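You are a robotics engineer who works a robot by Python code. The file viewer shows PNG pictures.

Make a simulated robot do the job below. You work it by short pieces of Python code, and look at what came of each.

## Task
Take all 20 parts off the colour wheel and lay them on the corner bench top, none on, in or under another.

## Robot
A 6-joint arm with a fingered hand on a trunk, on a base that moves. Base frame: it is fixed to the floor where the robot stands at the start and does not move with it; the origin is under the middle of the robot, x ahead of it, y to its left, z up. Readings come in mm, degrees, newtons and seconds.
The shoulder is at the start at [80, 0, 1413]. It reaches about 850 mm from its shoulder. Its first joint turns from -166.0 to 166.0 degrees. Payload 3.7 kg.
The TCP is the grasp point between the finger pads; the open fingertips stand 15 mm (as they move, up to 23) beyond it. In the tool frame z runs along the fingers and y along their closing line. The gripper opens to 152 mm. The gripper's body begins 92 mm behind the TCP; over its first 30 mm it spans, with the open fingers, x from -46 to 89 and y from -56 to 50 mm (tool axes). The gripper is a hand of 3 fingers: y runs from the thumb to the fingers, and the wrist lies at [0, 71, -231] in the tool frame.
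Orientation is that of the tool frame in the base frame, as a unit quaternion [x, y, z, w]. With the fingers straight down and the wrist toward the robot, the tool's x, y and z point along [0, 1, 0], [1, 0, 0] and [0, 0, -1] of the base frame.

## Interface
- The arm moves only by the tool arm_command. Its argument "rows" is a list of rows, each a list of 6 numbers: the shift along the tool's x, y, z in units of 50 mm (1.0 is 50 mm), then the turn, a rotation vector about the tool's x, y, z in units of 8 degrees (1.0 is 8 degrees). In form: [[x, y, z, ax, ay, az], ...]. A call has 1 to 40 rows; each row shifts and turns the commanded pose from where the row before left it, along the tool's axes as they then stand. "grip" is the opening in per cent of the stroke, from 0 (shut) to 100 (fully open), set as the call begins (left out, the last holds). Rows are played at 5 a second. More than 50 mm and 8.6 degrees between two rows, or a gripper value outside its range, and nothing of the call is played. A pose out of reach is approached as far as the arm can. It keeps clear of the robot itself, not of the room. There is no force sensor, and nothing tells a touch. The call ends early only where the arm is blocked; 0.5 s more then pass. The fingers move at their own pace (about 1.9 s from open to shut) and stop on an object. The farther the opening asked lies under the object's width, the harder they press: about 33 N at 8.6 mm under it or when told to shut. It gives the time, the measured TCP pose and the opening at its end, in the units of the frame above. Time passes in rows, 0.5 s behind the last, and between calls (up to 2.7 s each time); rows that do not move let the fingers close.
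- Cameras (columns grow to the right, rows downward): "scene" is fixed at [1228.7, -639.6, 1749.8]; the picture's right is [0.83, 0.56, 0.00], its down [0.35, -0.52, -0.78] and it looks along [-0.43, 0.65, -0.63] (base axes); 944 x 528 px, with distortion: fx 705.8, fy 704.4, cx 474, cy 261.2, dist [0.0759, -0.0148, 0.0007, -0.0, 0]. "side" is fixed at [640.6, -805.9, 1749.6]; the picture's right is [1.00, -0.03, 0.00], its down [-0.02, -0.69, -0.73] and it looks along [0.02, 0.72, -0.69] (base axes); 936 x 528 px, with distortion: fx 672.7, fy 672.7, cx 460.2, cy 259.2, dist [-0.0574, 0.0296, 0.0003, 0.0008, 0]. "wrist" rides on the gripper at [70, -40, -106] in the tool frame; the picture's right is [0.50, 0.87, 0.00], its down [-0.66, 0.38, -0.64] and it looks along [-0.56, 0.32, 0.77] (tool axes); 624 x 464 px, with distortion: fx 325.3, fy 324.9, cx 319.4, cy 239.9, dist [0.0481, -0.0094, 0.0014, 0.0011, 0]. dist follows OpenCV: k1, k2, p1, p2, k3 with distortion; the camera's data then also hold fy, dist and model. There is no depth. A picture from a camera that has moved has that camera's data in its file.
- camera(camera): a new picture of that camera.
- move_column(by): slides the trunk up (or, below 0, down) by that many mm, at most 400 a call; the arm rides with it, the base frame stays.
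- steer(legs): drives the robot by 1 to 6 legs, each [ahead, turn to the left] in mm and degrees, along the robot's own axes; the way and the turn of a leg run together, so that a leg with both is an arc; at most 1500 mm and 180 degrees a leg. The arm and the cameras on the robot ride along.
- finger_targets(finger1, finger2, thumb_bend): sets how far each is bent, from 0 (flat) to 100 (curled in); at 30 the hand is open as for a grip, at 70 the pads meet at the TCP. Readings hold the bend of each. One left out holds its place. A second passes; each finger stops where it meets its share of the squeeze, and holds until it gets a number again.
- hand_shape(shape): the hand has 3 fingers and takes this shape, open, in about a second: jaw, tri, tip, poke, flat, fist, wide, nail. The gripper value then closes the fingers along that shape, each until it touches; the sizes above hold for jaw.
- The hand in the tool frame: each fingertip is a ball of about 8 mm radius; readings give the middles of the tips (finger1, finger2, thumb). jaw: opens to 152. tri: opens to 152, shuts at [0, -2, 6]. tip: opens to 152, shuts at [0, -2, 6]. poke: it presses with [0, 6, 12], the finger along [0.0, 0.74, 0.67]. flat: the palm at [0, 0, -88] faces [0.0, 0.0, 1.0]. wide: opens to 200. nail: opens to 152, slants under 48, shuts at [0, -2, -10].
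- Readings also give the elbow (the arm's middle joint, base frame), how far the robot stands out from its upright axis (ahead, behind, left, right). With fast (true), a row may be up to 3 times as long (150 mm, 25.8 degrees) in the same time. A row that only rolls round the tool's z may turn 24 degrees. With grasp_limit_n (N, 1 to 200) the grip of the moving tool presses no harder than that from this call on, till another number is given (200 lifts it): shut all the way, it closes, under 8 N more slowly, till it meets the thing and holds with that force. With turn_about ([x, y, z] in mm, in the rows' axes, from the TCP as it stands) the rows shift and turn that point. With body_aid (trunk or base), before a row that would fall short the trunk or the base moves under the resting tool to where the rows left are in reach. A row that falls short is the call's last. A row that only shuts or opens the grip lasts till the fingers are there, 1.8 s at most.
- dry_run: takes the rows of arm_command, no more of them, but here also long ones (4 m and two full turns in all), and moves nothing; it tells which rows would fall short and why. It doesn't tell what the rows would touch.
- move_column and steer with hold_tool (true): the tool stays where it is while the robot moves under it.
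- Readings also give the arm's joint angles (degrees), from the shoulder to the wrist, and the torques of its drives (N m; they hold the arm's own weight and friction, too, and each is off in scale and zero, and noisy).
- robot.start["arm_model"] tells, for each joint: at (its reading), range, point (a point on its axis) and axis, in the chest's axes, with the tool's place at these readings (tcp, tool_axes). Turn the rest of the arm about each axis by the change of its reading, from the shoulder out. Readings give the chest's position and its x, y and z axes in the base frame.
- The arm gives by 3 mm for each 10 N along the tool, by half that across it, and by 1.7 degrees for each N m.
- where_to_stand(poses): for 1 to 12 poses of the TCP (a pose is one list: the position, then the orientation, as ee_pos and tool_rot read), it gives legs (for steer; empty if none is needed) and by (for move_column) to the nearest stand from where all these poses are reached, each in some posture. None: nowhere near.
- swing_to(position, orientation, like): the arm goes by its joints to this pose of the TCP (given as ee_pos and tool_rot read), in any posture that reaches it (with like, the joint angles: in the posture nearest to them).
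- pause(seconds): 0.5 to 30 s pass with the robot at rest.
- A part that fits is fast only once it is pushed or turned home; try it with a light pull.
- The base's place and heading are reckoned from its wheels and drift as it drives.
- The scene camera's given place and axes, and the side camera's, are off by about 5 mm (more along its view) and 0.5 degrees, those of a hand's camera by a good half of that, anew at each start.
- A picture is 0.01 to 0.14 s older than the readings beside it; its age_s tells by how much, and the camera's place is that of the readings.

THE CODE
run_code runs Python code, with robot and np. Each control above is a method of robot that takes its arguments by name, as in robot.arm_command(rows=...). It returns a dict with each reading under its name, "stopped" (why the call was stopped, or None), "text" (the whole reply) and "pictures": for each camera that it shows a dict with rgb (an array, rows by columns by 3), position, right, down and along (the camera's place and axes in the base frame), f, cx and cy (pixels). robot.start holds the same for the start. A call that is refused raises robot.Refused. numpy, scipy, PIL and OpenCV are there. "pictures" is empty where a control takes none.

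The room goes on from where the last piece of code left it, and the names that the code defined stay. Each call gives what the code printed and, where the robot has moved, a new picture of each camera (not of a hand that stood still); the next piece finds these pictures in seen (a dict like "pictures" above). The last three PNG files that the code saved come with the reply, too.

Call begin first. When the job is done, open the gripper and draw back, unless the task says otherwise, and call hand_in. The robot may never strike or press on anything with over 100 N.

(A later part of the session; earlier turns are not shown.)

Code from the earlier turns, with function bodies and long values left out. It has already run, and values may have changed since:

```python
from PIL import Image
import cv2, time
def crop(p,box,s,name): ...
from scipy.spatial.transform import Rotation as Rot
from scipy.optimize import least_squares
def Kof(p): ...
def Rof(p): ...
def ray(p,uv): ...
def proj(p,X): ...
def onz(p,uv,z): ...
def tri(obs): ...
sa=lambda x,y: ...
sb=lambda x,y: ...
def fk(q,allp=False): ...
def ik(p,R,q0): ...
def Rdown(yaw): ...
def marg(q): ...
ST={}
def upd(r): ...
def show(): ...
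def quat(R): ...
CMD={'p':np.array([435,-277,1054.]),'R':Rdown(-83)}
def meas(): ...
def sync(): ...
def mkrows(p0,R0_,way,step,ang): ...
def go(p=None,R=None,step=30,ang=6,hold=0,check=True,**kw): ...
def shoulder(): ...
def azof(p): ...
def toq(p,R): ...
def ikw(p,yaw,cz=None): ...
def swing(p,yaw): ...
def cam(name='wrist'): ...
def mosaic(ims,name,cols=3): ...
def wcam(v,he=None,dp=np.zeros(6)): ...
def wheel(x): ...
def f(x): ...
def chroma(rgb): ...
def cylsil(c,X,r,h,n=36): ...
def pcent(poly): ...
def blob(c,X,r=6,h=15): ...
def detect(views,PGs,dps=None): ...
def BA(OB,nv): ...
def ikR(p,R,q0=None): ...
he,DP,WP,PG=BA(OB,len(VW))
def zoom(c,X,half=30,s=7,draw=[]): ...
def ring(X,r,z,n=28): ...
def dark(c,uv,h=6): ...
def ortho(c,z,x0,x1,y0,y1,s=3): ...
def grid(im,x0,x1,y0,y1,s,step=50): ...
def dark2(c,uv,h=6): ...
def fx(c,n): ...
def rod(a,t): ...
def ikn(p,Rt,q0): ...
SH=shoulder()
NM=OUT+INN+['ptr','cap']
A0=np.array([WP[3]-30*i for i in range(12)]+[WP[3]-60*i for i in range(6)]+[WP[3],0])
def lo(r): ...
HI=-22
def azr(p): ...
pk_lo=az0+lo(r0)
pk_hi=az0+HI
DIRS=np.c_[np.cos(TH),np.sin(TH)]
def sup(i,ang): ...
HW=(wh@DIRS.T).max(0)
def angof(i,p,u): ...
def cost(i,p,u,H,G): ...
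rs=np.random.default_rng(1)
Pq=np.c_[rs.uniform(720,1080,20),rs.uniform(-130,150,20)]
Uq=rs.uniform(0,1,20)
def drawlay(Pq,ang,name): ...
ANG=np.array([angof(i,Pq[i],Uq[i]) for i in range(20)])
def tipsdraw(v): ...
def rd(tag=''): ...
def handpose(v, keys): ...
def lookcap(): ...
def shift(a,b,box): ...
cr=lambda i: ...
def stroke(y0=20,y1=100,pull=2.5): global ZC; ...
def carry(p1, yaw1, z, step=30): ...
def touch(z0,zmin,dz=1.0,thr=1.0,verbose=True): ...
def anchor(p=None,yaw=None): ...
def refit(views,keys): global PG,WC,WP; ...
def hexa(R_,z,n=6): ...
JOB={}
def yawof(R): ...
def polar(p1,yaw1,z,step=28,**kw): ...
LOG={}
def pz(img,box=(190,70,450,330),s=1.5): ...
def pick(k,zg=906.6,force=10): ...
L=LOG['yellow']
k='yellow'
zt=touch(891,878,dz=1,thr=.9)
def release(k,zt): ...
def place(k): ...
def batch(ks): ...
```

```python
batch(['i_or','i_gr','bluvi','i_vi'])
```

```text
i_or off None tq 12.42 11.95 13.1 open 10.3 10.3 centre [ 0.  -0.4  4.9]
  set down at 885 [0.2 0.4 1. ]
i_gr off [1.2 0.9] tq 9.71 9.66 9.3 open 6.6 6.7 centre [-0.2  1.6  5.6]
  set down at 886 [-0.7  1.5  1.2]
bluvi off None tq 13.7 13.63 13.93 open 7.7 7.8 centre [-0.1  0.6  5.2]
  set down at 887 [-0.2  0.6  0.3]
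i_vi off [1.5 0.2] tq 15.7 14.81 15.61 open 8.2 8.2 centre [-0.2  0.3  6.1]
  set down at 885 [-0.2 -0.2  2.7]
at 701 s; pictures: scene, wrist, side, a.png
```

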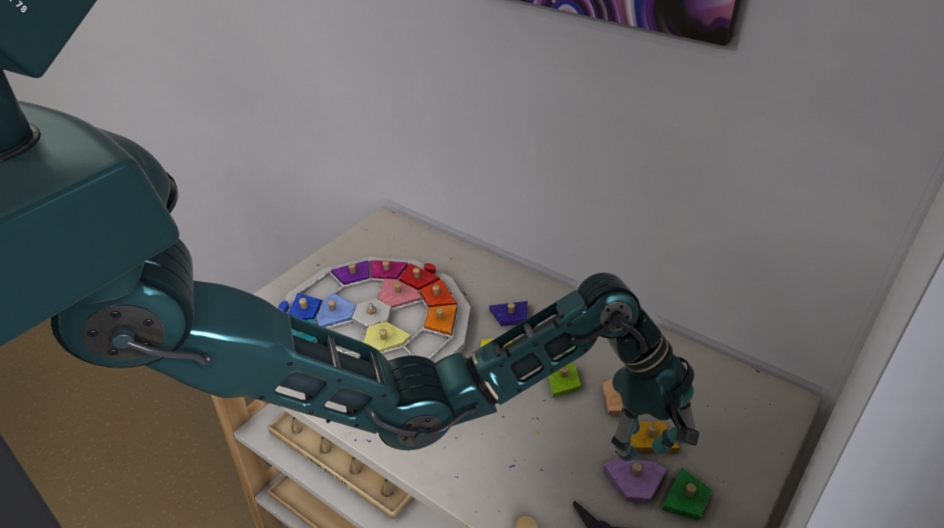

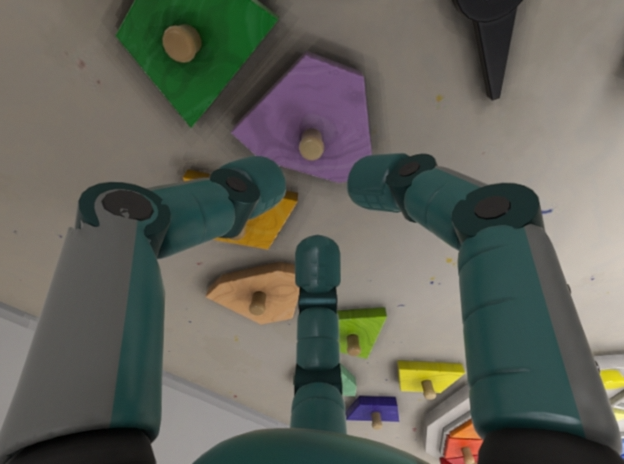

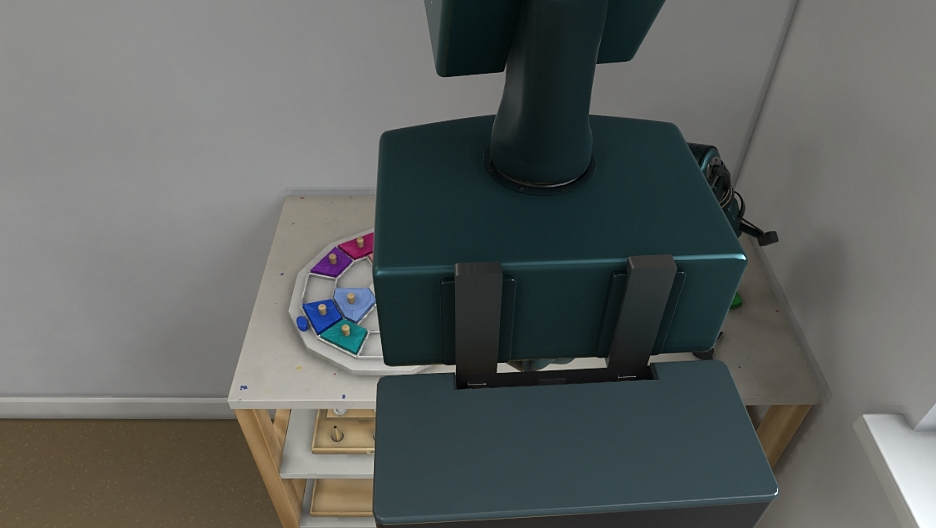

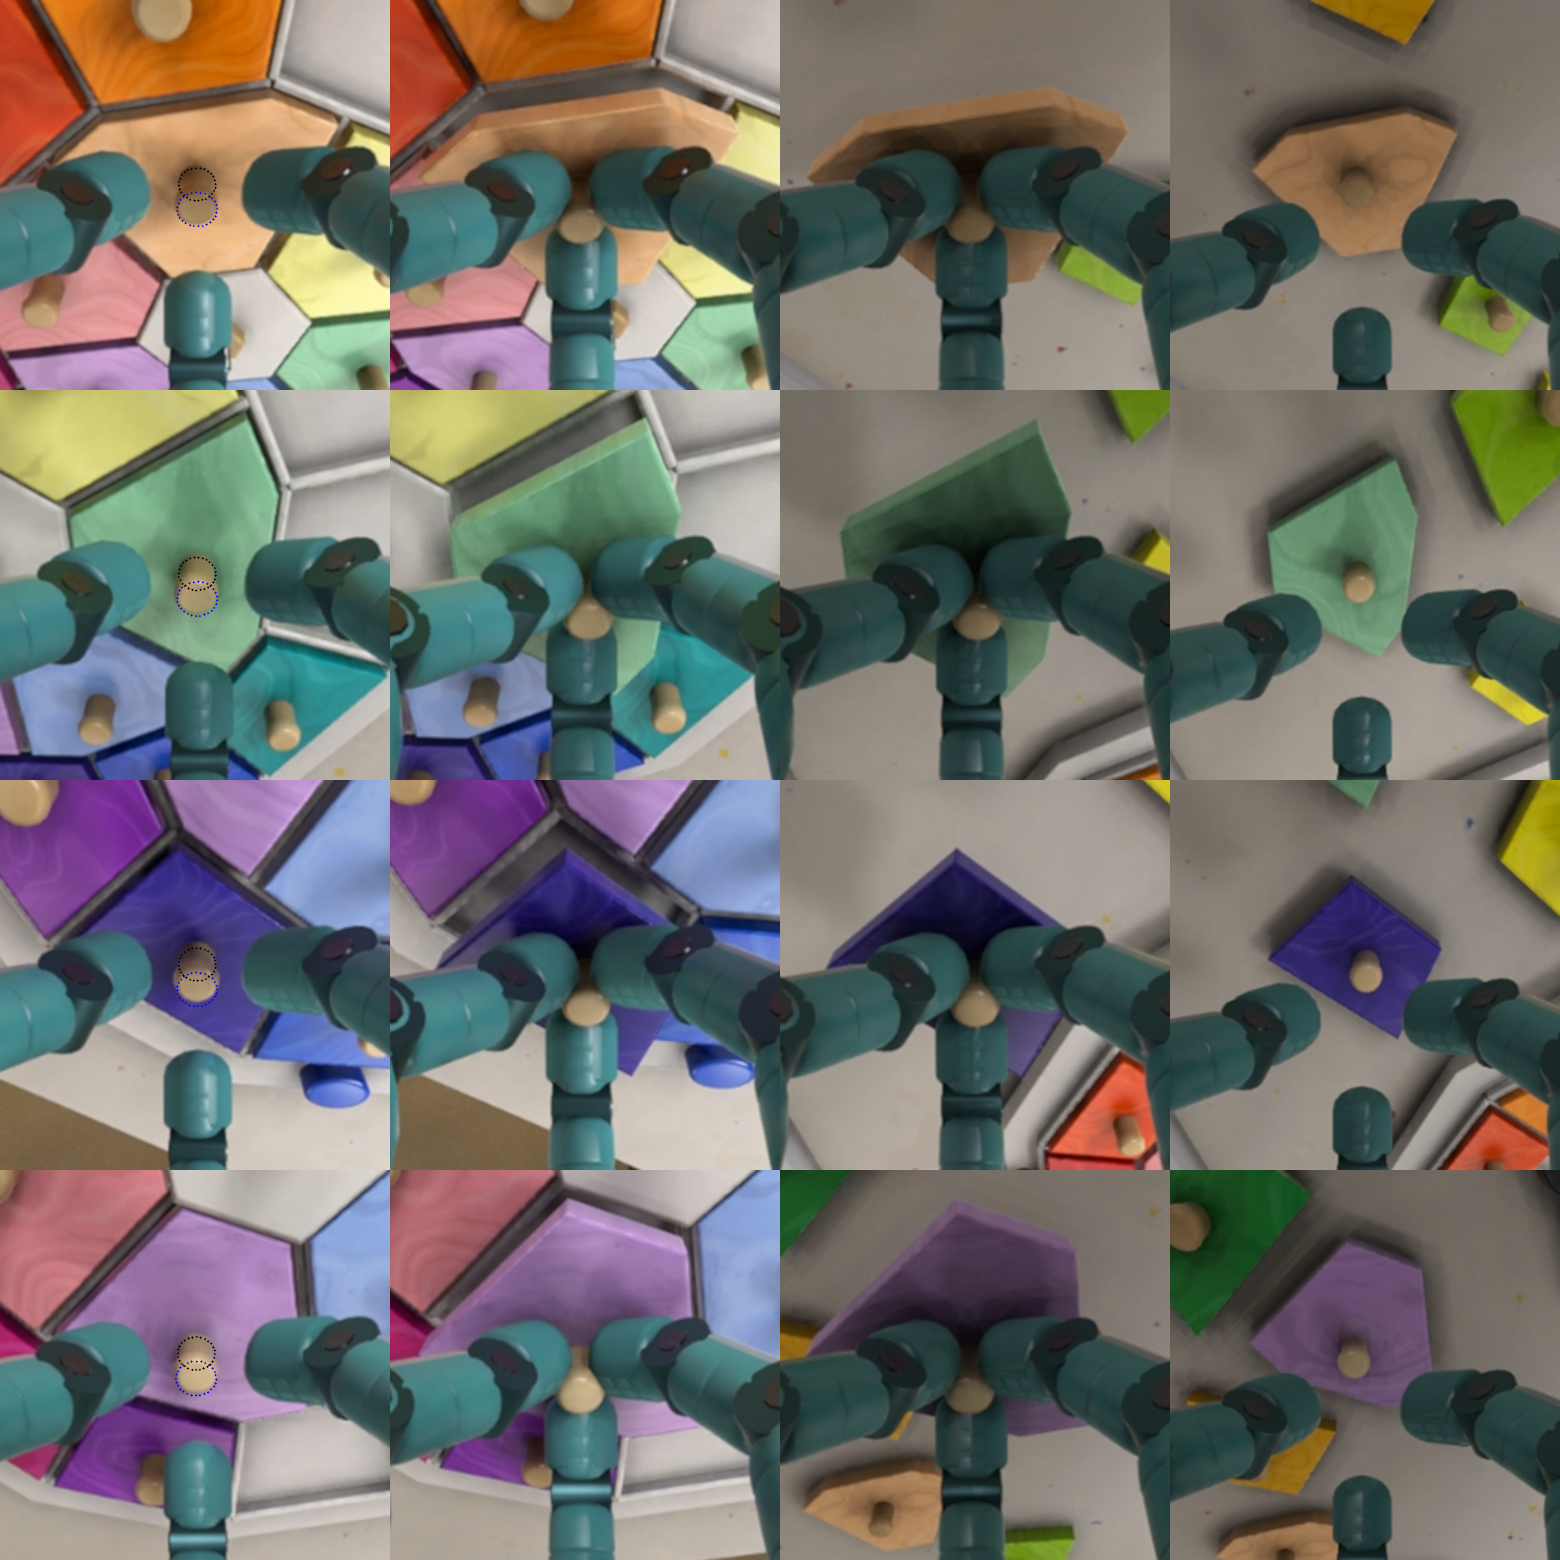

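```python
batch(['violet','i_red','red','redor','teal'])
```

```text
violet off None tq 15.51 15.53 16.1 open 9.2 9.2 centre [-0.1 -0.   5.5]
  set down at 886 [0.1 1.2 0.8]
i_red off [ 0.3 -0. ] tq 14.8 14.11 14.93 open 8.2 8.2 centre [-0.2  0.1  6. ]
  set down at 885 [-0.3  0.6  1.9]
red off [0.6 0.7] tq 16.16 15.81 16.71 open 9.4 9.4 centre [0.1 0.  5.6]
  set down at 886 [1.1 0.8 0.8]
redor off [ 1.1 -1.3] tq 15.69 16.62 17.06 open 6.6 6.6 centre [-0.6  0.3  6.2]
  set down at 889 [-0.2  0.1  5.3]
teal off [-0.   1.3] tq 8.72 9.03 9.84 open 7.7 7.7 centre [-0.2  0.2  6.1]
  set down at 885 [-0.6  2.9  2.1]
at 842 s; pictures: scene, wrist, side, a.png
```

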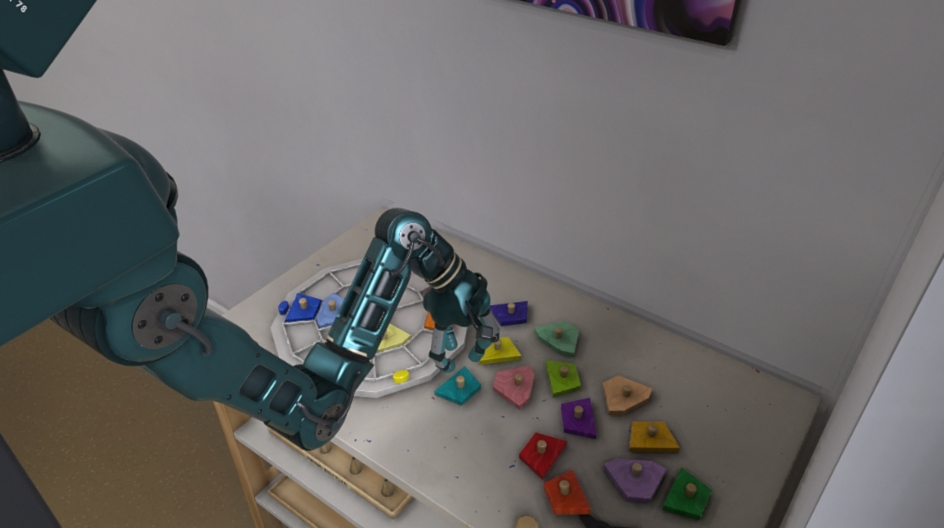

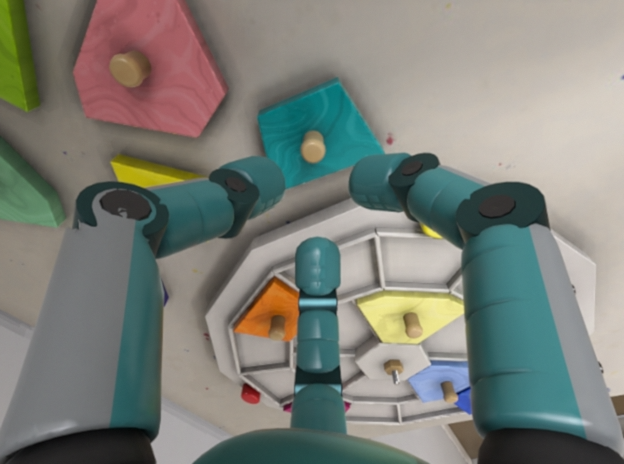

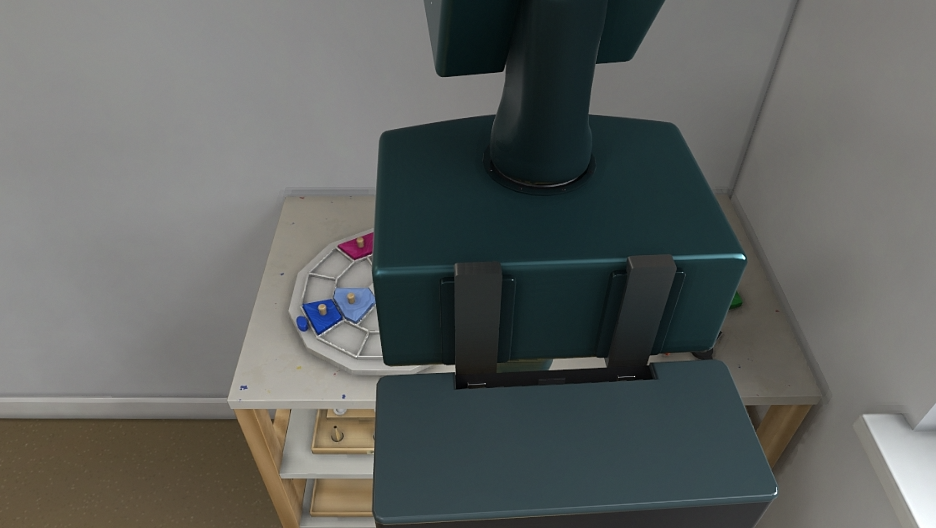

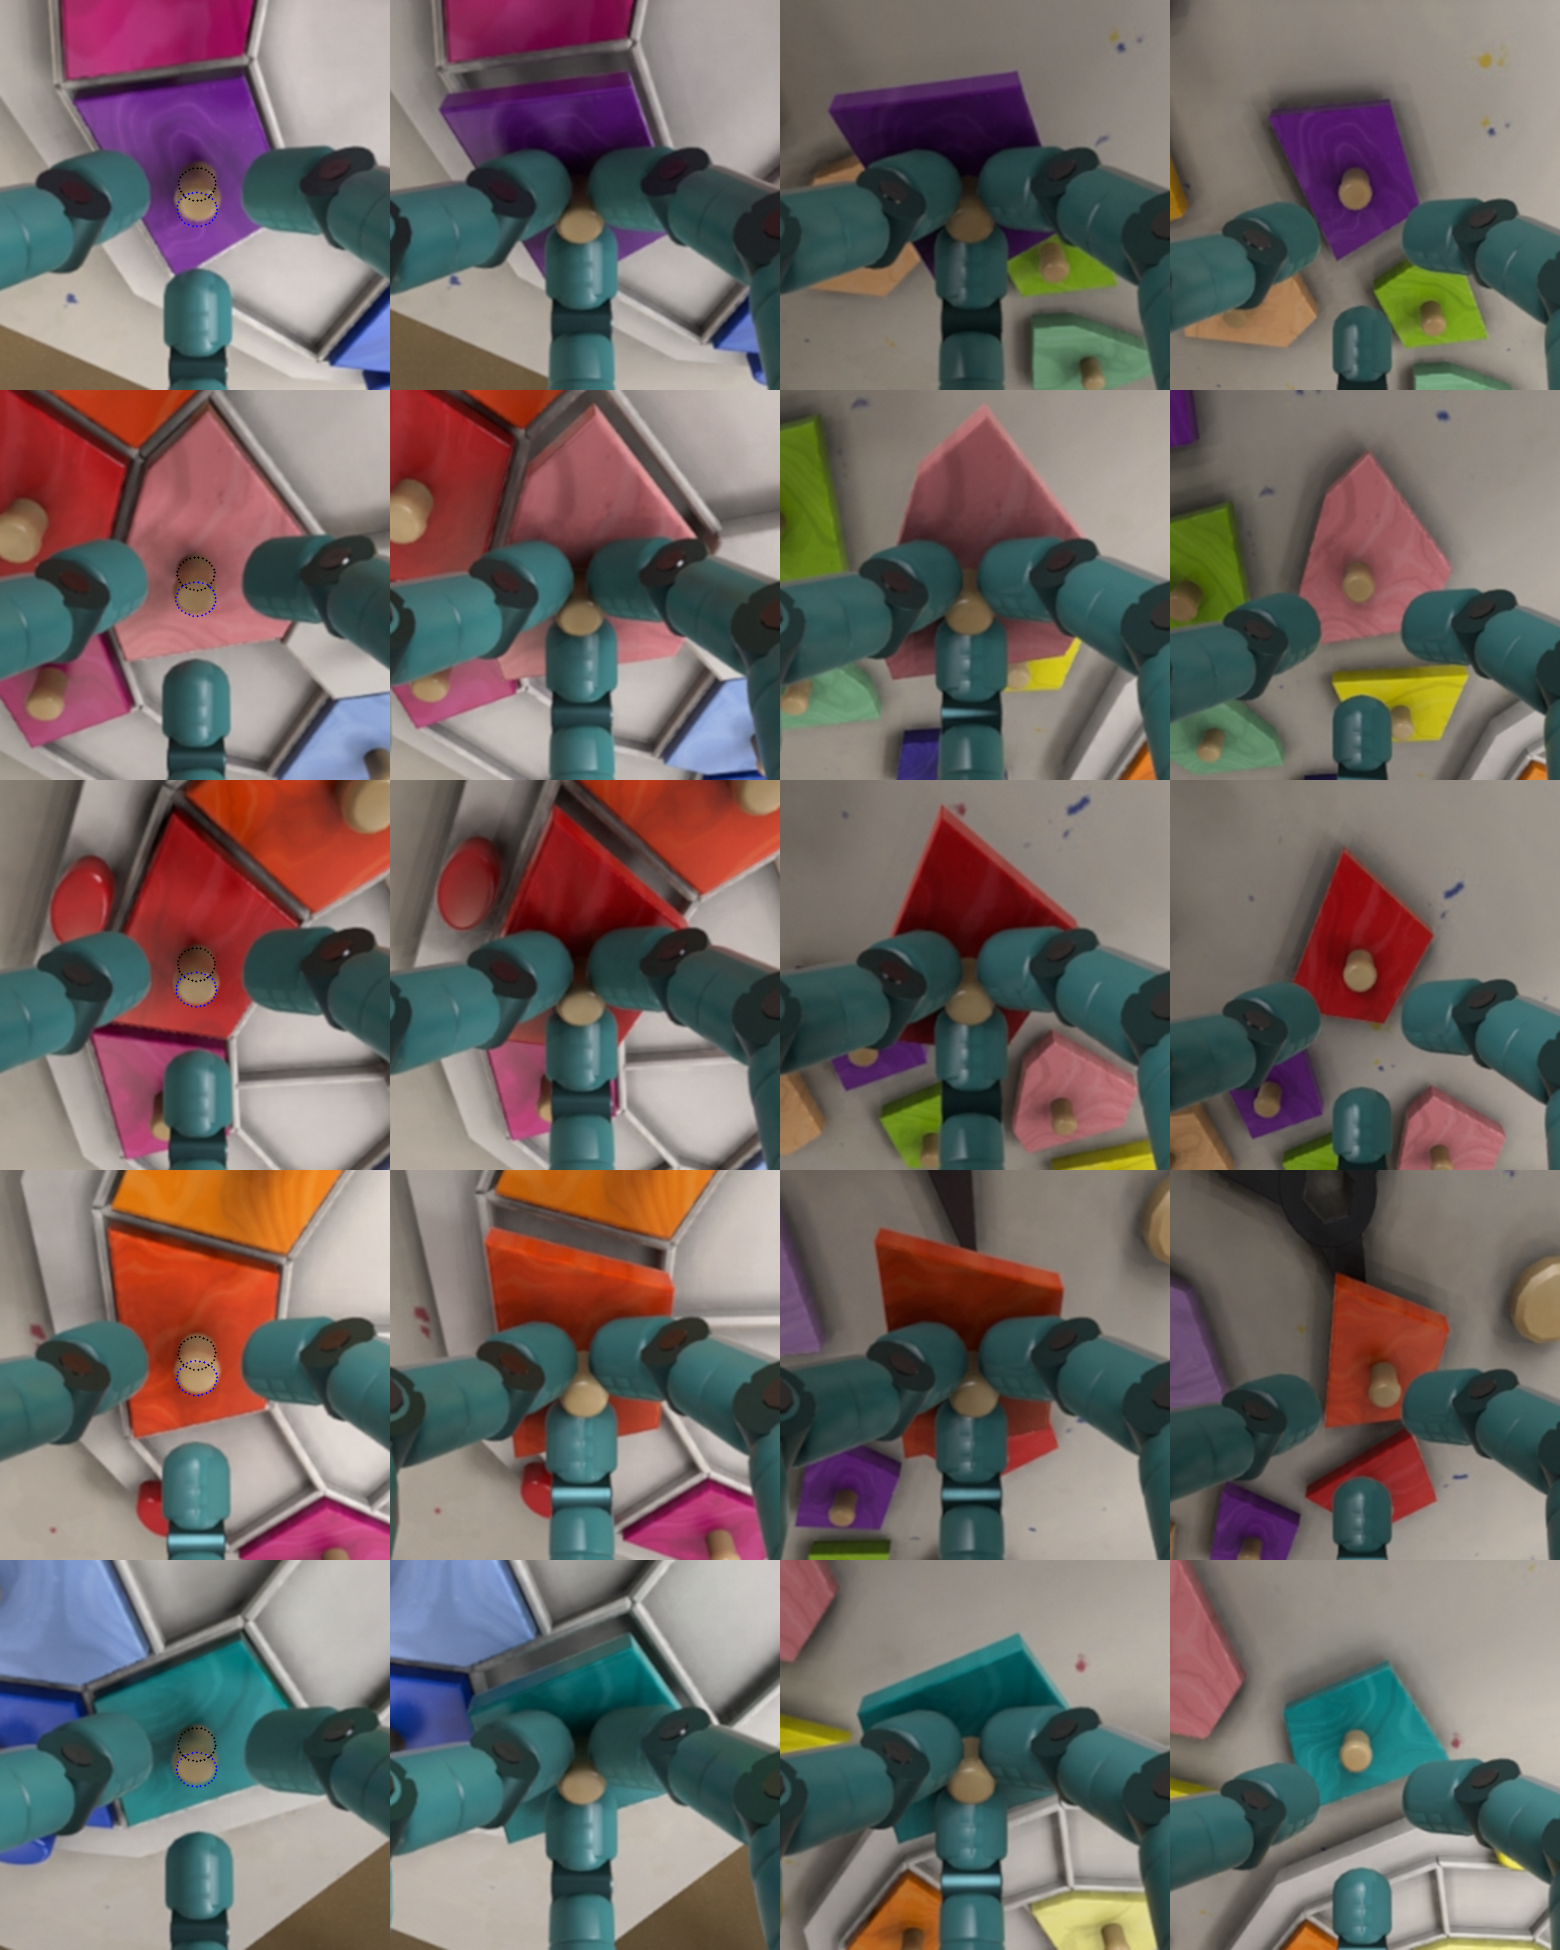

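```python
bx2=(900,1200,-190,110)
ims=[]
for k in ['yelor','green','i_or','i_vi','violet','red','redor']:
    im=grid(ortho(wcam(LOG[k]['after']),865,*bx2,1.5),*bx2,1.5);cv2.putText(im,k,(200,40),0,.8,(255,255,0),2);ims.append(im)
polar([1010,-40],5,975,grip=70);v=cam();im=grid(ortho(wcam(v),865,*bx2,1.5),*bx2,1.5);ims.append(im)
mosaic(ims,'a.png',4)
```

```text
at 845 s; pictures: scene, wrist, side, a.png
```

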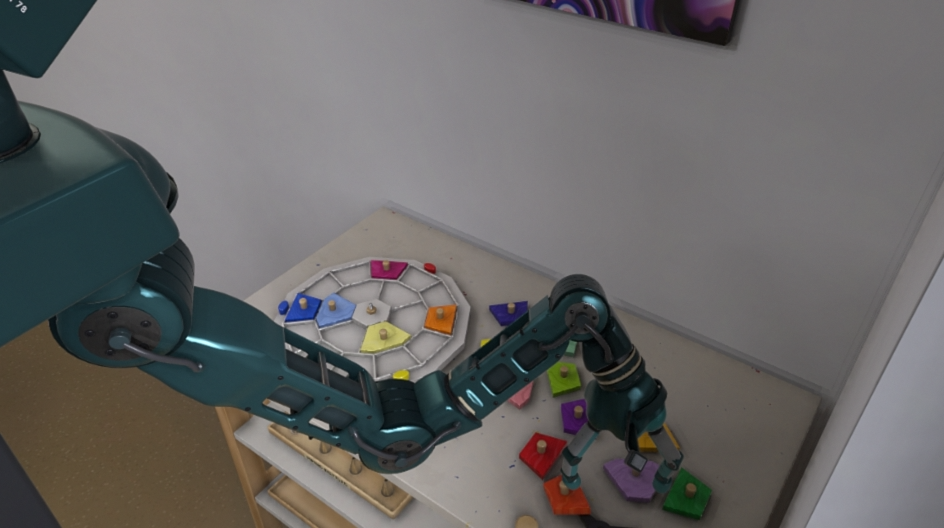

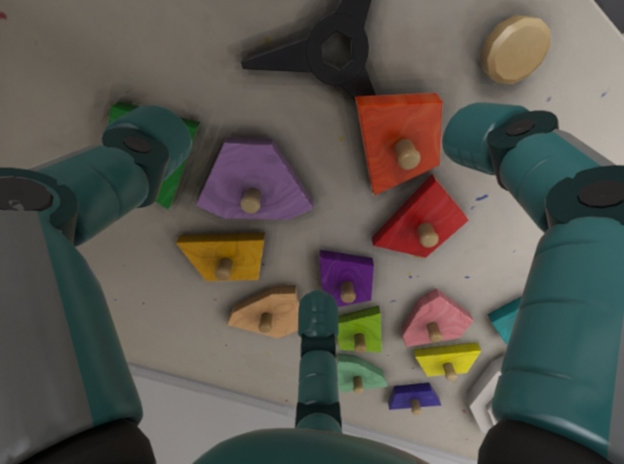

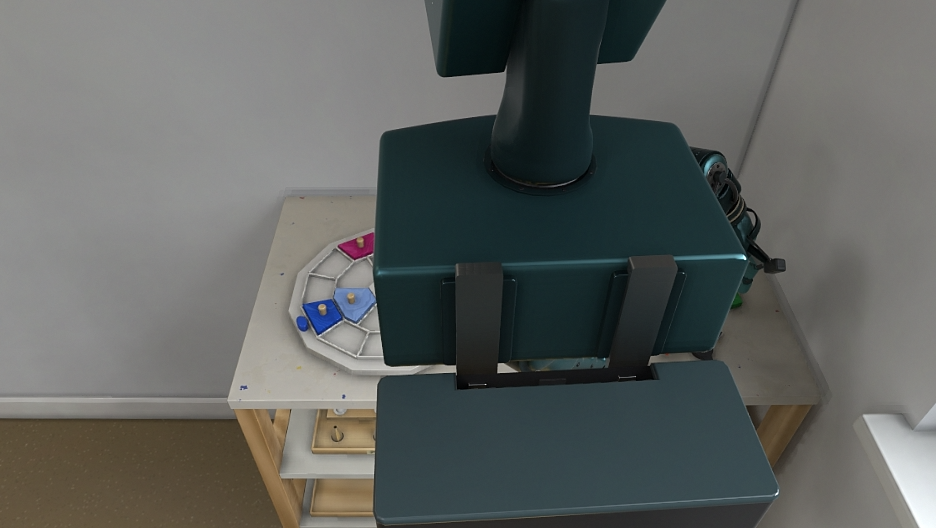

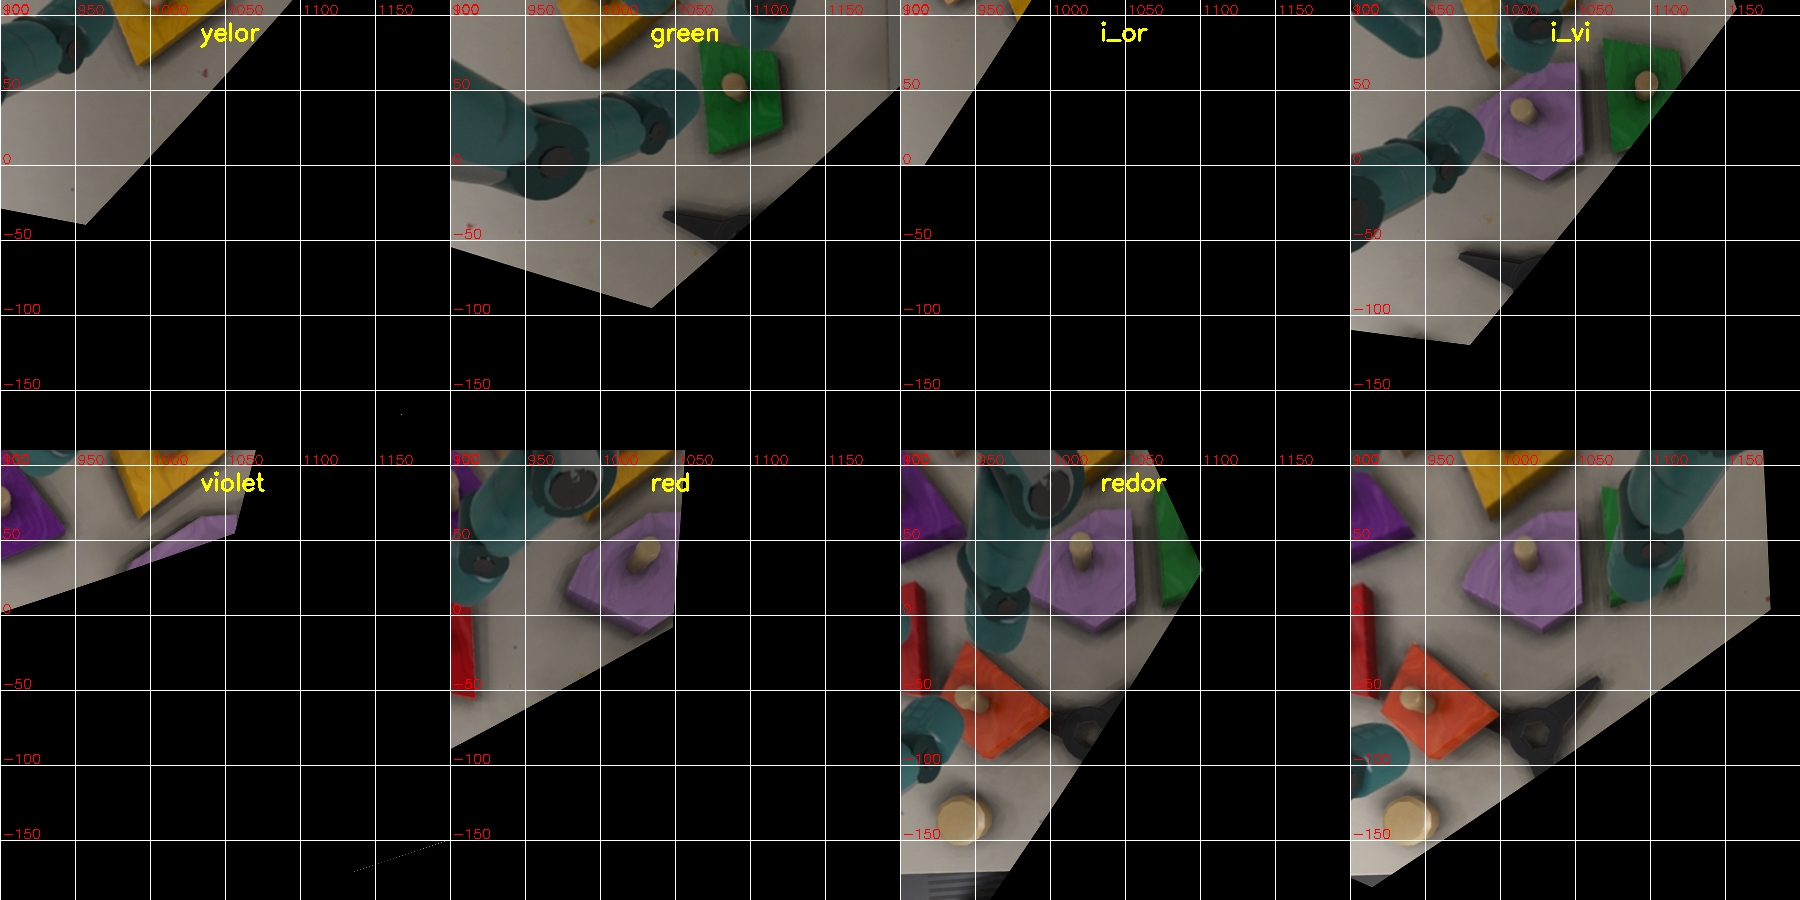

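```python
RV=[v]
polar([1030,-110],-5,960,grip=70);RV.append(cam())
polar([990,-70],20,950);RV.append(cam())
polar([1090,-100],-5,965);RV.append(cam())
X=np.array([952,-56,882.]);ims=[]
for it in range(2):
    obs=[]
    for v in RV:
        c=wcam(v);b=blob(c,X)
        if b is not None: u,A=pcent(cylsil(c,X,6,15));obs.append((c,b[0]-(u-proj(c,X))));print(round(b[1],2),end=' ')
    if len(obs)>1: X,e=tri(obs);print(X,e)
for v in RV: ims.append(zoom(wcam(v),X,half=75,s=3,draw=[(ring(X,6,X[2]+7.5),(0,0,255)),(ring(X,6,X[2]-7.5),(0,0,0))]))
for v in RV: ims.append(grid(ortho(wcam(v),866,*bx2,1.5),*bx2,1.5))
mosaic(ims,'a.png',4)
```

```text
1.22 1.21 1.23 1.19 [955.8 -61.3 885.4] [0.6, 0.5, 0.1, 0.2]
1.15 1.17 1.16 1.16 [955.8 -61.3 885.3] [0.6, 0.5, 0.1, 0.2]
at 850 s; pictures: scene, wrist, side, a.png
```

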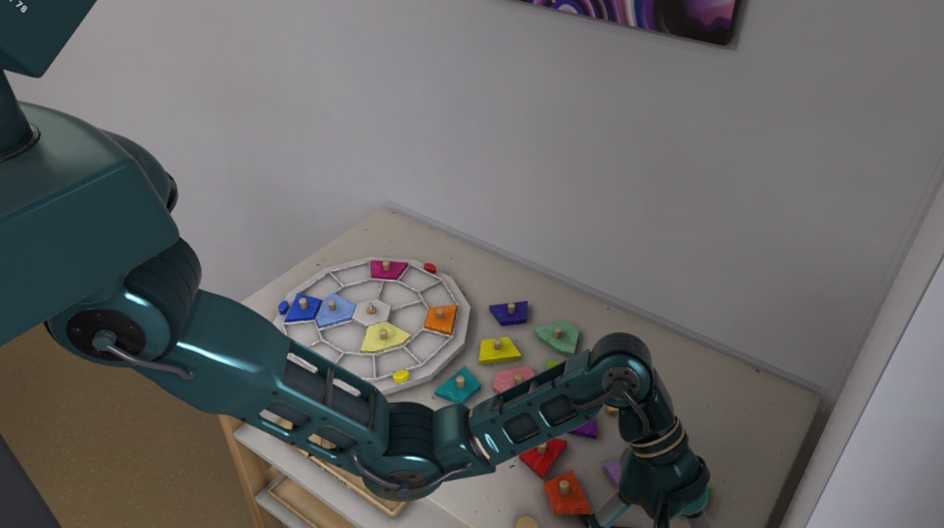

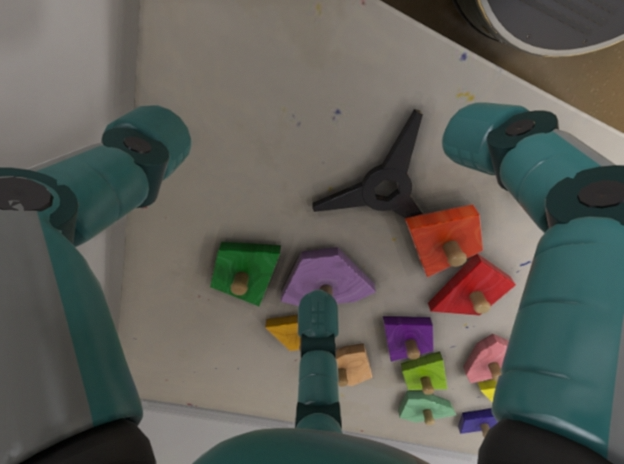

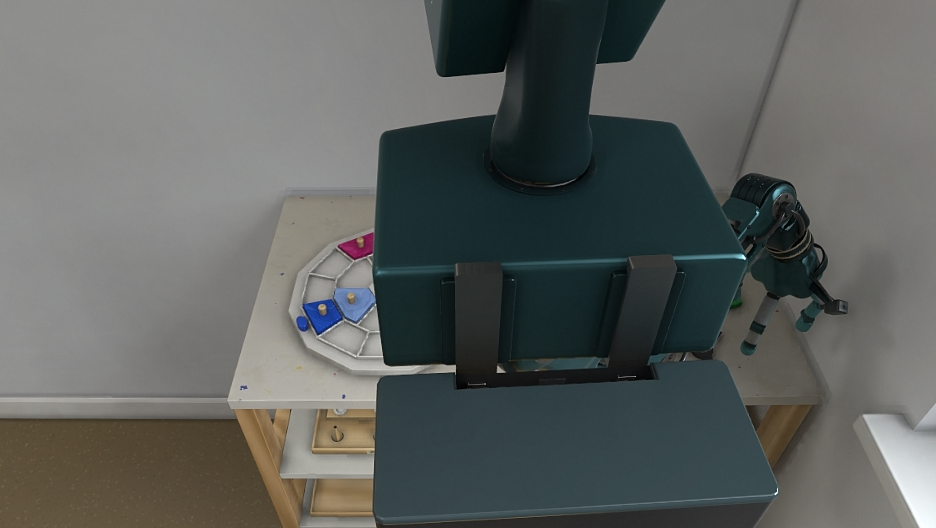

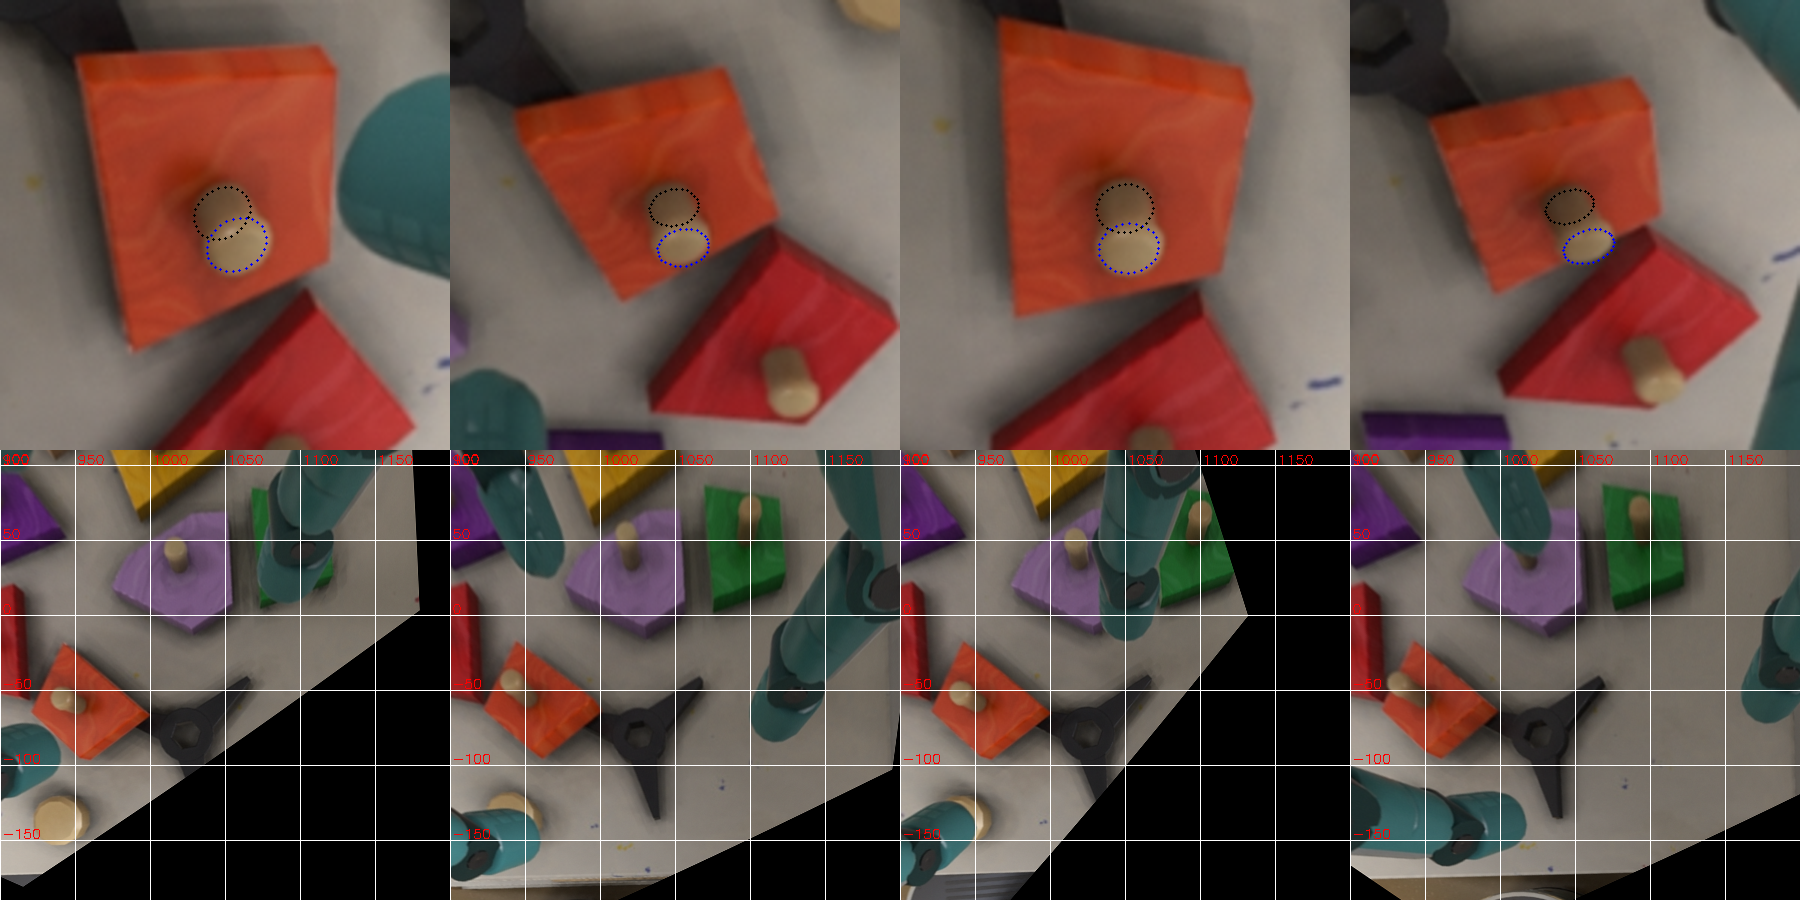

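```python
cor={'A':[(82,82),(520,143),(1002,50),(1443,150)],'B':[(335,70),(735,95),(1252,98),(1650,105)],'C':[(328,260),(778,217),(1222,270),(1661,213)],'D':[(132,350),(622,300),(1016,317),(1496,293)]}
XR=X.copy();CP=[]
for k,l in cor.items():
    obs=[]
    for j,(v,uv) in enumerate(zip(RV,l)):
        c=wcam(v);u=proj(c,XR);x0,y0=int(u[0]-75),int(u[1]-75);obs.append((c,(x0+(uv[0]-450*j+.5)/3-.5,y0+(uv[1]+.5)/3-.5)))
    Y,e=tri(obs);CP.append(Y);print(k,Y,e)
CP=np.array(CP);nrm=np.linalg.svd(CP-CP.mean(0))[2][2];nrm*=np.sign(nrm[2]);print(nrm.round(3).tolist(),np.degrees(np.arccos(nrm[2])),'peg centre over plane',(XR-CP.mean(0))@nrm)
Pq[18]=[1025,-81];ANG_old=ANG.copy()
H=np.array([sup(i,ANG[i])+DIRS@Pq[i] for i in range(20)])
rem=[NM.index(k) for k in('redor','blue','redvi','orange','i_yel','i_blu')]
def cost(i,p,u,H,G):
    h=sup(i,angof(i,p,u))+DIRS@p;az,r=azr(p)
    g=(-np.roll(H,36,1)-h).max(1);g[i]=999
    c=(np.clip(G-g,0,None)**2).sum()
    c+=max(0,G-(-np.roll(HW,36)-h).max())**2
    c+=3*(max(0,r-612)**2+max(0,303-r)**2+max(0,p[0]-1115)**2+max(0,(-193+(p[0]-250)*.026+22)+h[54])**2+max(0,h[0]-1168)**2+max(0,680-p[0])**2)
    return c,h,g.min()
# redor is regripped where it lies: its turn is free over the same range
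ir=NM.index('redor');A0[ir]=ANG_old[ir];a_,r_=azr(XR[:2]);pk_lo[ir]=a_+lo(r_);pk_hi[ir]=a_+HI
Pq[NM.index('blue')]=[1112,-120];Pq[ir]=[1115,-40]
for i in rem: H[i]=sup(i,angof(i,Pq[i],Uq[i]))+DIRS@Pq[i]
N=30000;t0=time.time()
for it in range(N):
    T=20*(0.01)**(it/N);i=rem[rs.integers(6)];c0,_,_=cost(i,Pq[i],Uq[i],H,22);sc=rs.choice([2,6,25])
    p=Pq[i]+rs.normal(0,sc,2);u=np.clip(Uq[i]+rs.normal(0,sc/50),0,1);c1,h,_=cost(i,p,u,H,22)
    if c1<c0 or rs.random()<np.exp((c0-c1)/T): Pq[i]=p;Uq[i]=u;H[i]=h
for i in rem: ANG[i]=angof(i,Pq[i],Uq[i]);c,_,g=cost(i,Pq[i],Uq[i],H,22);print(NM[i],Pq[i],round(azr(Pq[i])[1]),round(Uq[i],2),round(c),round(g,1))
drawlay(Pq,ANG,'a.png')
```

```text
A [1000.6  -66.7  883.7] [0.3, 0.6, 0.3, 0.1]
B [959.8 -95.4 877.7] [0.9, 0.9, 0.2, 0.2]
C [924.1 -65.2 869.9] [0.8, 0.9, 0.7, 0.6]
D [944.3 -19.4 868.4] [0.7, 1.1, 0.9, 0.3]
[-0.179, 0.086, 0.98] 11.445438111392452 peg centre over plane 10.484049719832637
redor [1115.9  -35.4] 571 0.04 8 19.7
blue [1112.8 -117.3] 520 0.11 0 22.0
redvi [ 880.1 -105.4] 358 0.94 0 22.5
orange [ 801.6 -121.6] 305 0.37 0 22.4
i_yel [793.  -37.7] 381 0.28 0 22.2
i_blu [697.4 -94.9] 306 0.66 0 23.3
at 850 s; pictures: a.png
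```

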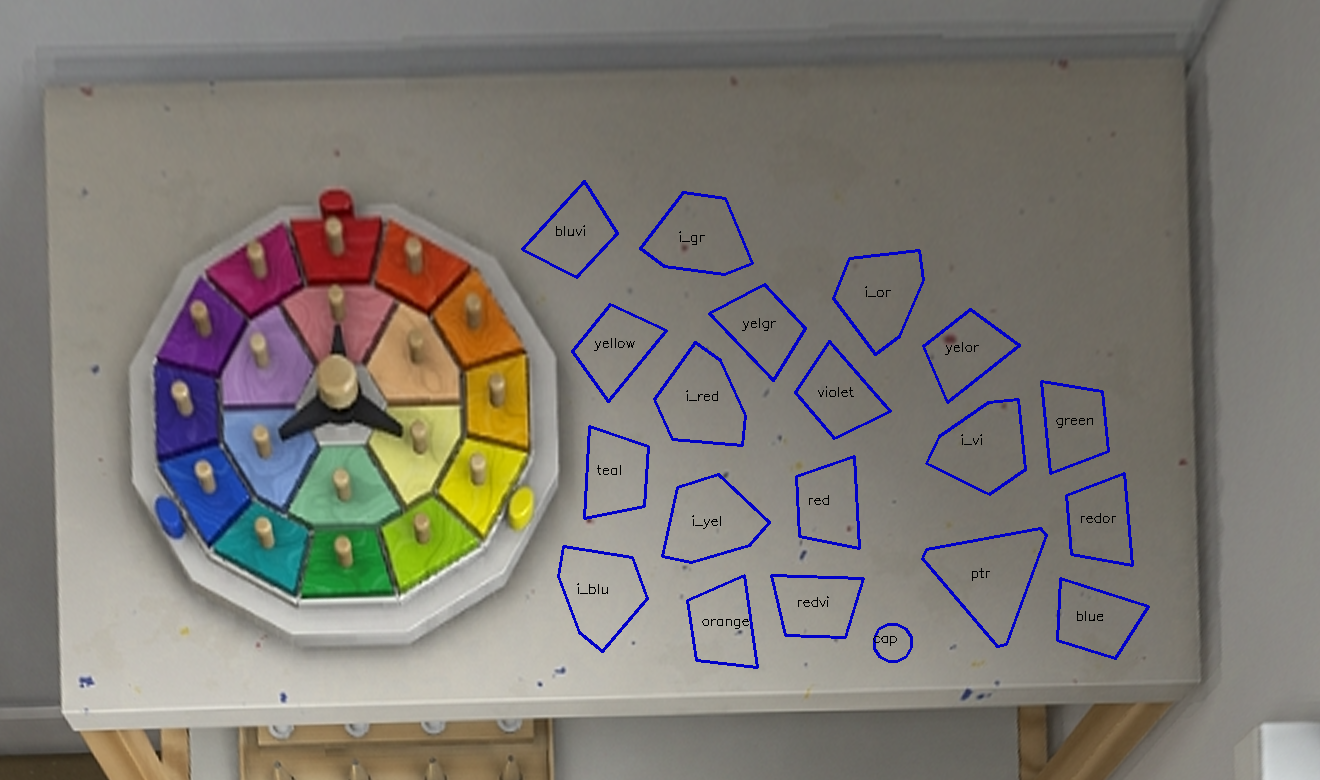

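```python
mod={'A':(24,-37.5,0),'B':(-24.5,-24.5,0),'C':(-24.5,24.5,0),'D':(24,37.5,0)}
OBR=[]
for k,l in cor.items():
    for j,(v,uv) in enumerate(zip(RV,l)):
        c=wcam(v);u=proj(c,XR);x0,y0=int(u[0]-75),int(u[1]-75);OBR.append((j,np.array(mod[k],float),np.array((x0+(uv[0]-450*j+.5)/3-.5,y0+(uv[1]+.5)/3-.5))))
for j,v in enumerate(RV):
    c=wcam(v);b=blob(c,XR);u,A=pcent(cylsil(c,XR,6,15));OBR+=[(j,np.array([0,0,7.4]),b[0]-(u-proj(c,XR)))]*2
def f(x):
    R=Rot.from_rotvec(np.radians(x[3:6])).as_matrix();dp=x[6:].reshape(4,6)
    low=min((R@np.array([m[0],m[1],-12])+x[:3])[2] for m in mod.values())
    return np.r_[np.concatenate([proj(wcam(RV[j],dp=dp[j]),R@m+x[:3])-u for j,m,u in OBR])/.8,(dp/[.7,.7,.7,.15,.15,.15]).ravel(),(low-859.8)/.7]
r=least_squares(f,np.r_[956,-61,876,0,0,50,np.zeros(24)]);RT=Rot.from_rotvec(np.radians(r.x[3:6])).as_matrix();TB=r.x[:3];nrm=RT[:,2]
print(TB,nrm.round(3).tolist(),np.degrees(np.arccos(nrm[2])),np.sqrt(np.mean(r.fun[:48]**2))*.8,[(RT@np.array(m)+TB).round(1).tolist() for m in mod.values()])
angR=np.degrees(np.arctan2(RT[1,0],RT[0,0]));dl=ANG[ir]-angR;print(angR,A0[ir],dl)
a1,r1=azr(Pq[ir]);a0,r0_=azr(TB[:2]);l=max(a0+lo(r0_),a1+lo(r1)-dl);h=min(a0+HI,a1+HI-dl);y0=(l+h)/2;print(l,h,y0,y0+dl,y0+dl-a1)
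ax=np.cross([0,0,1],nrm);Rt=Rot.from_rotvec(ax/np.linalg.norm(ax)*np.arccos(nrm[2])).as_matrix()@Rdown(y0);print(ikR(TB+nrm*15,Rt))
polar(TB+nrm*70,y0,950,grip=22);go(TB+nrm*55,Rt,step=10);anchor();go(TB+nrm*34,step=8,hold=1)
v=cam();c=wcam(v)
def ringR(z,r_=6): t=np.linspace(0,2*np.pi,28,endpoint=False);return np.c_[r_*np.cos(t),r_*np.sin(t),z+0*t]@RT.T+TB
Image.fromarray(zoom(c,TB,half=130,s=4,draw=[(ringR(15),(0,0,255)),(ringR(0),(0,0,0)),(np.array([RT@np.array(m)+TB for m in mod.values()]),(0,255,0))])).save('a.png')
```

```text
[957.8 -62.  877.2] [-0.196, 0.089, 0.977] 12.434793583716012 0.9486872251453997 [[1001.1, -67.1, 886.4], [960.6, -96.4, 880.9], [923.9, -65.5, 870.8], [945.0, -19.9, 870.8]]
50.59959664007779 58.130955659485 -45.71148951584269
17.578277732509974 28.169939236524307 22.87410848451714 -22.837381031325553 -62.491078259207015
(array([  31.4,   15.6,    0. ,  102.5,  -35. ,  -82.4, -150.1]), np.float64(3.853515040872625e-13))
at 854 s; pictures: scene, wrist, side, a.png
```

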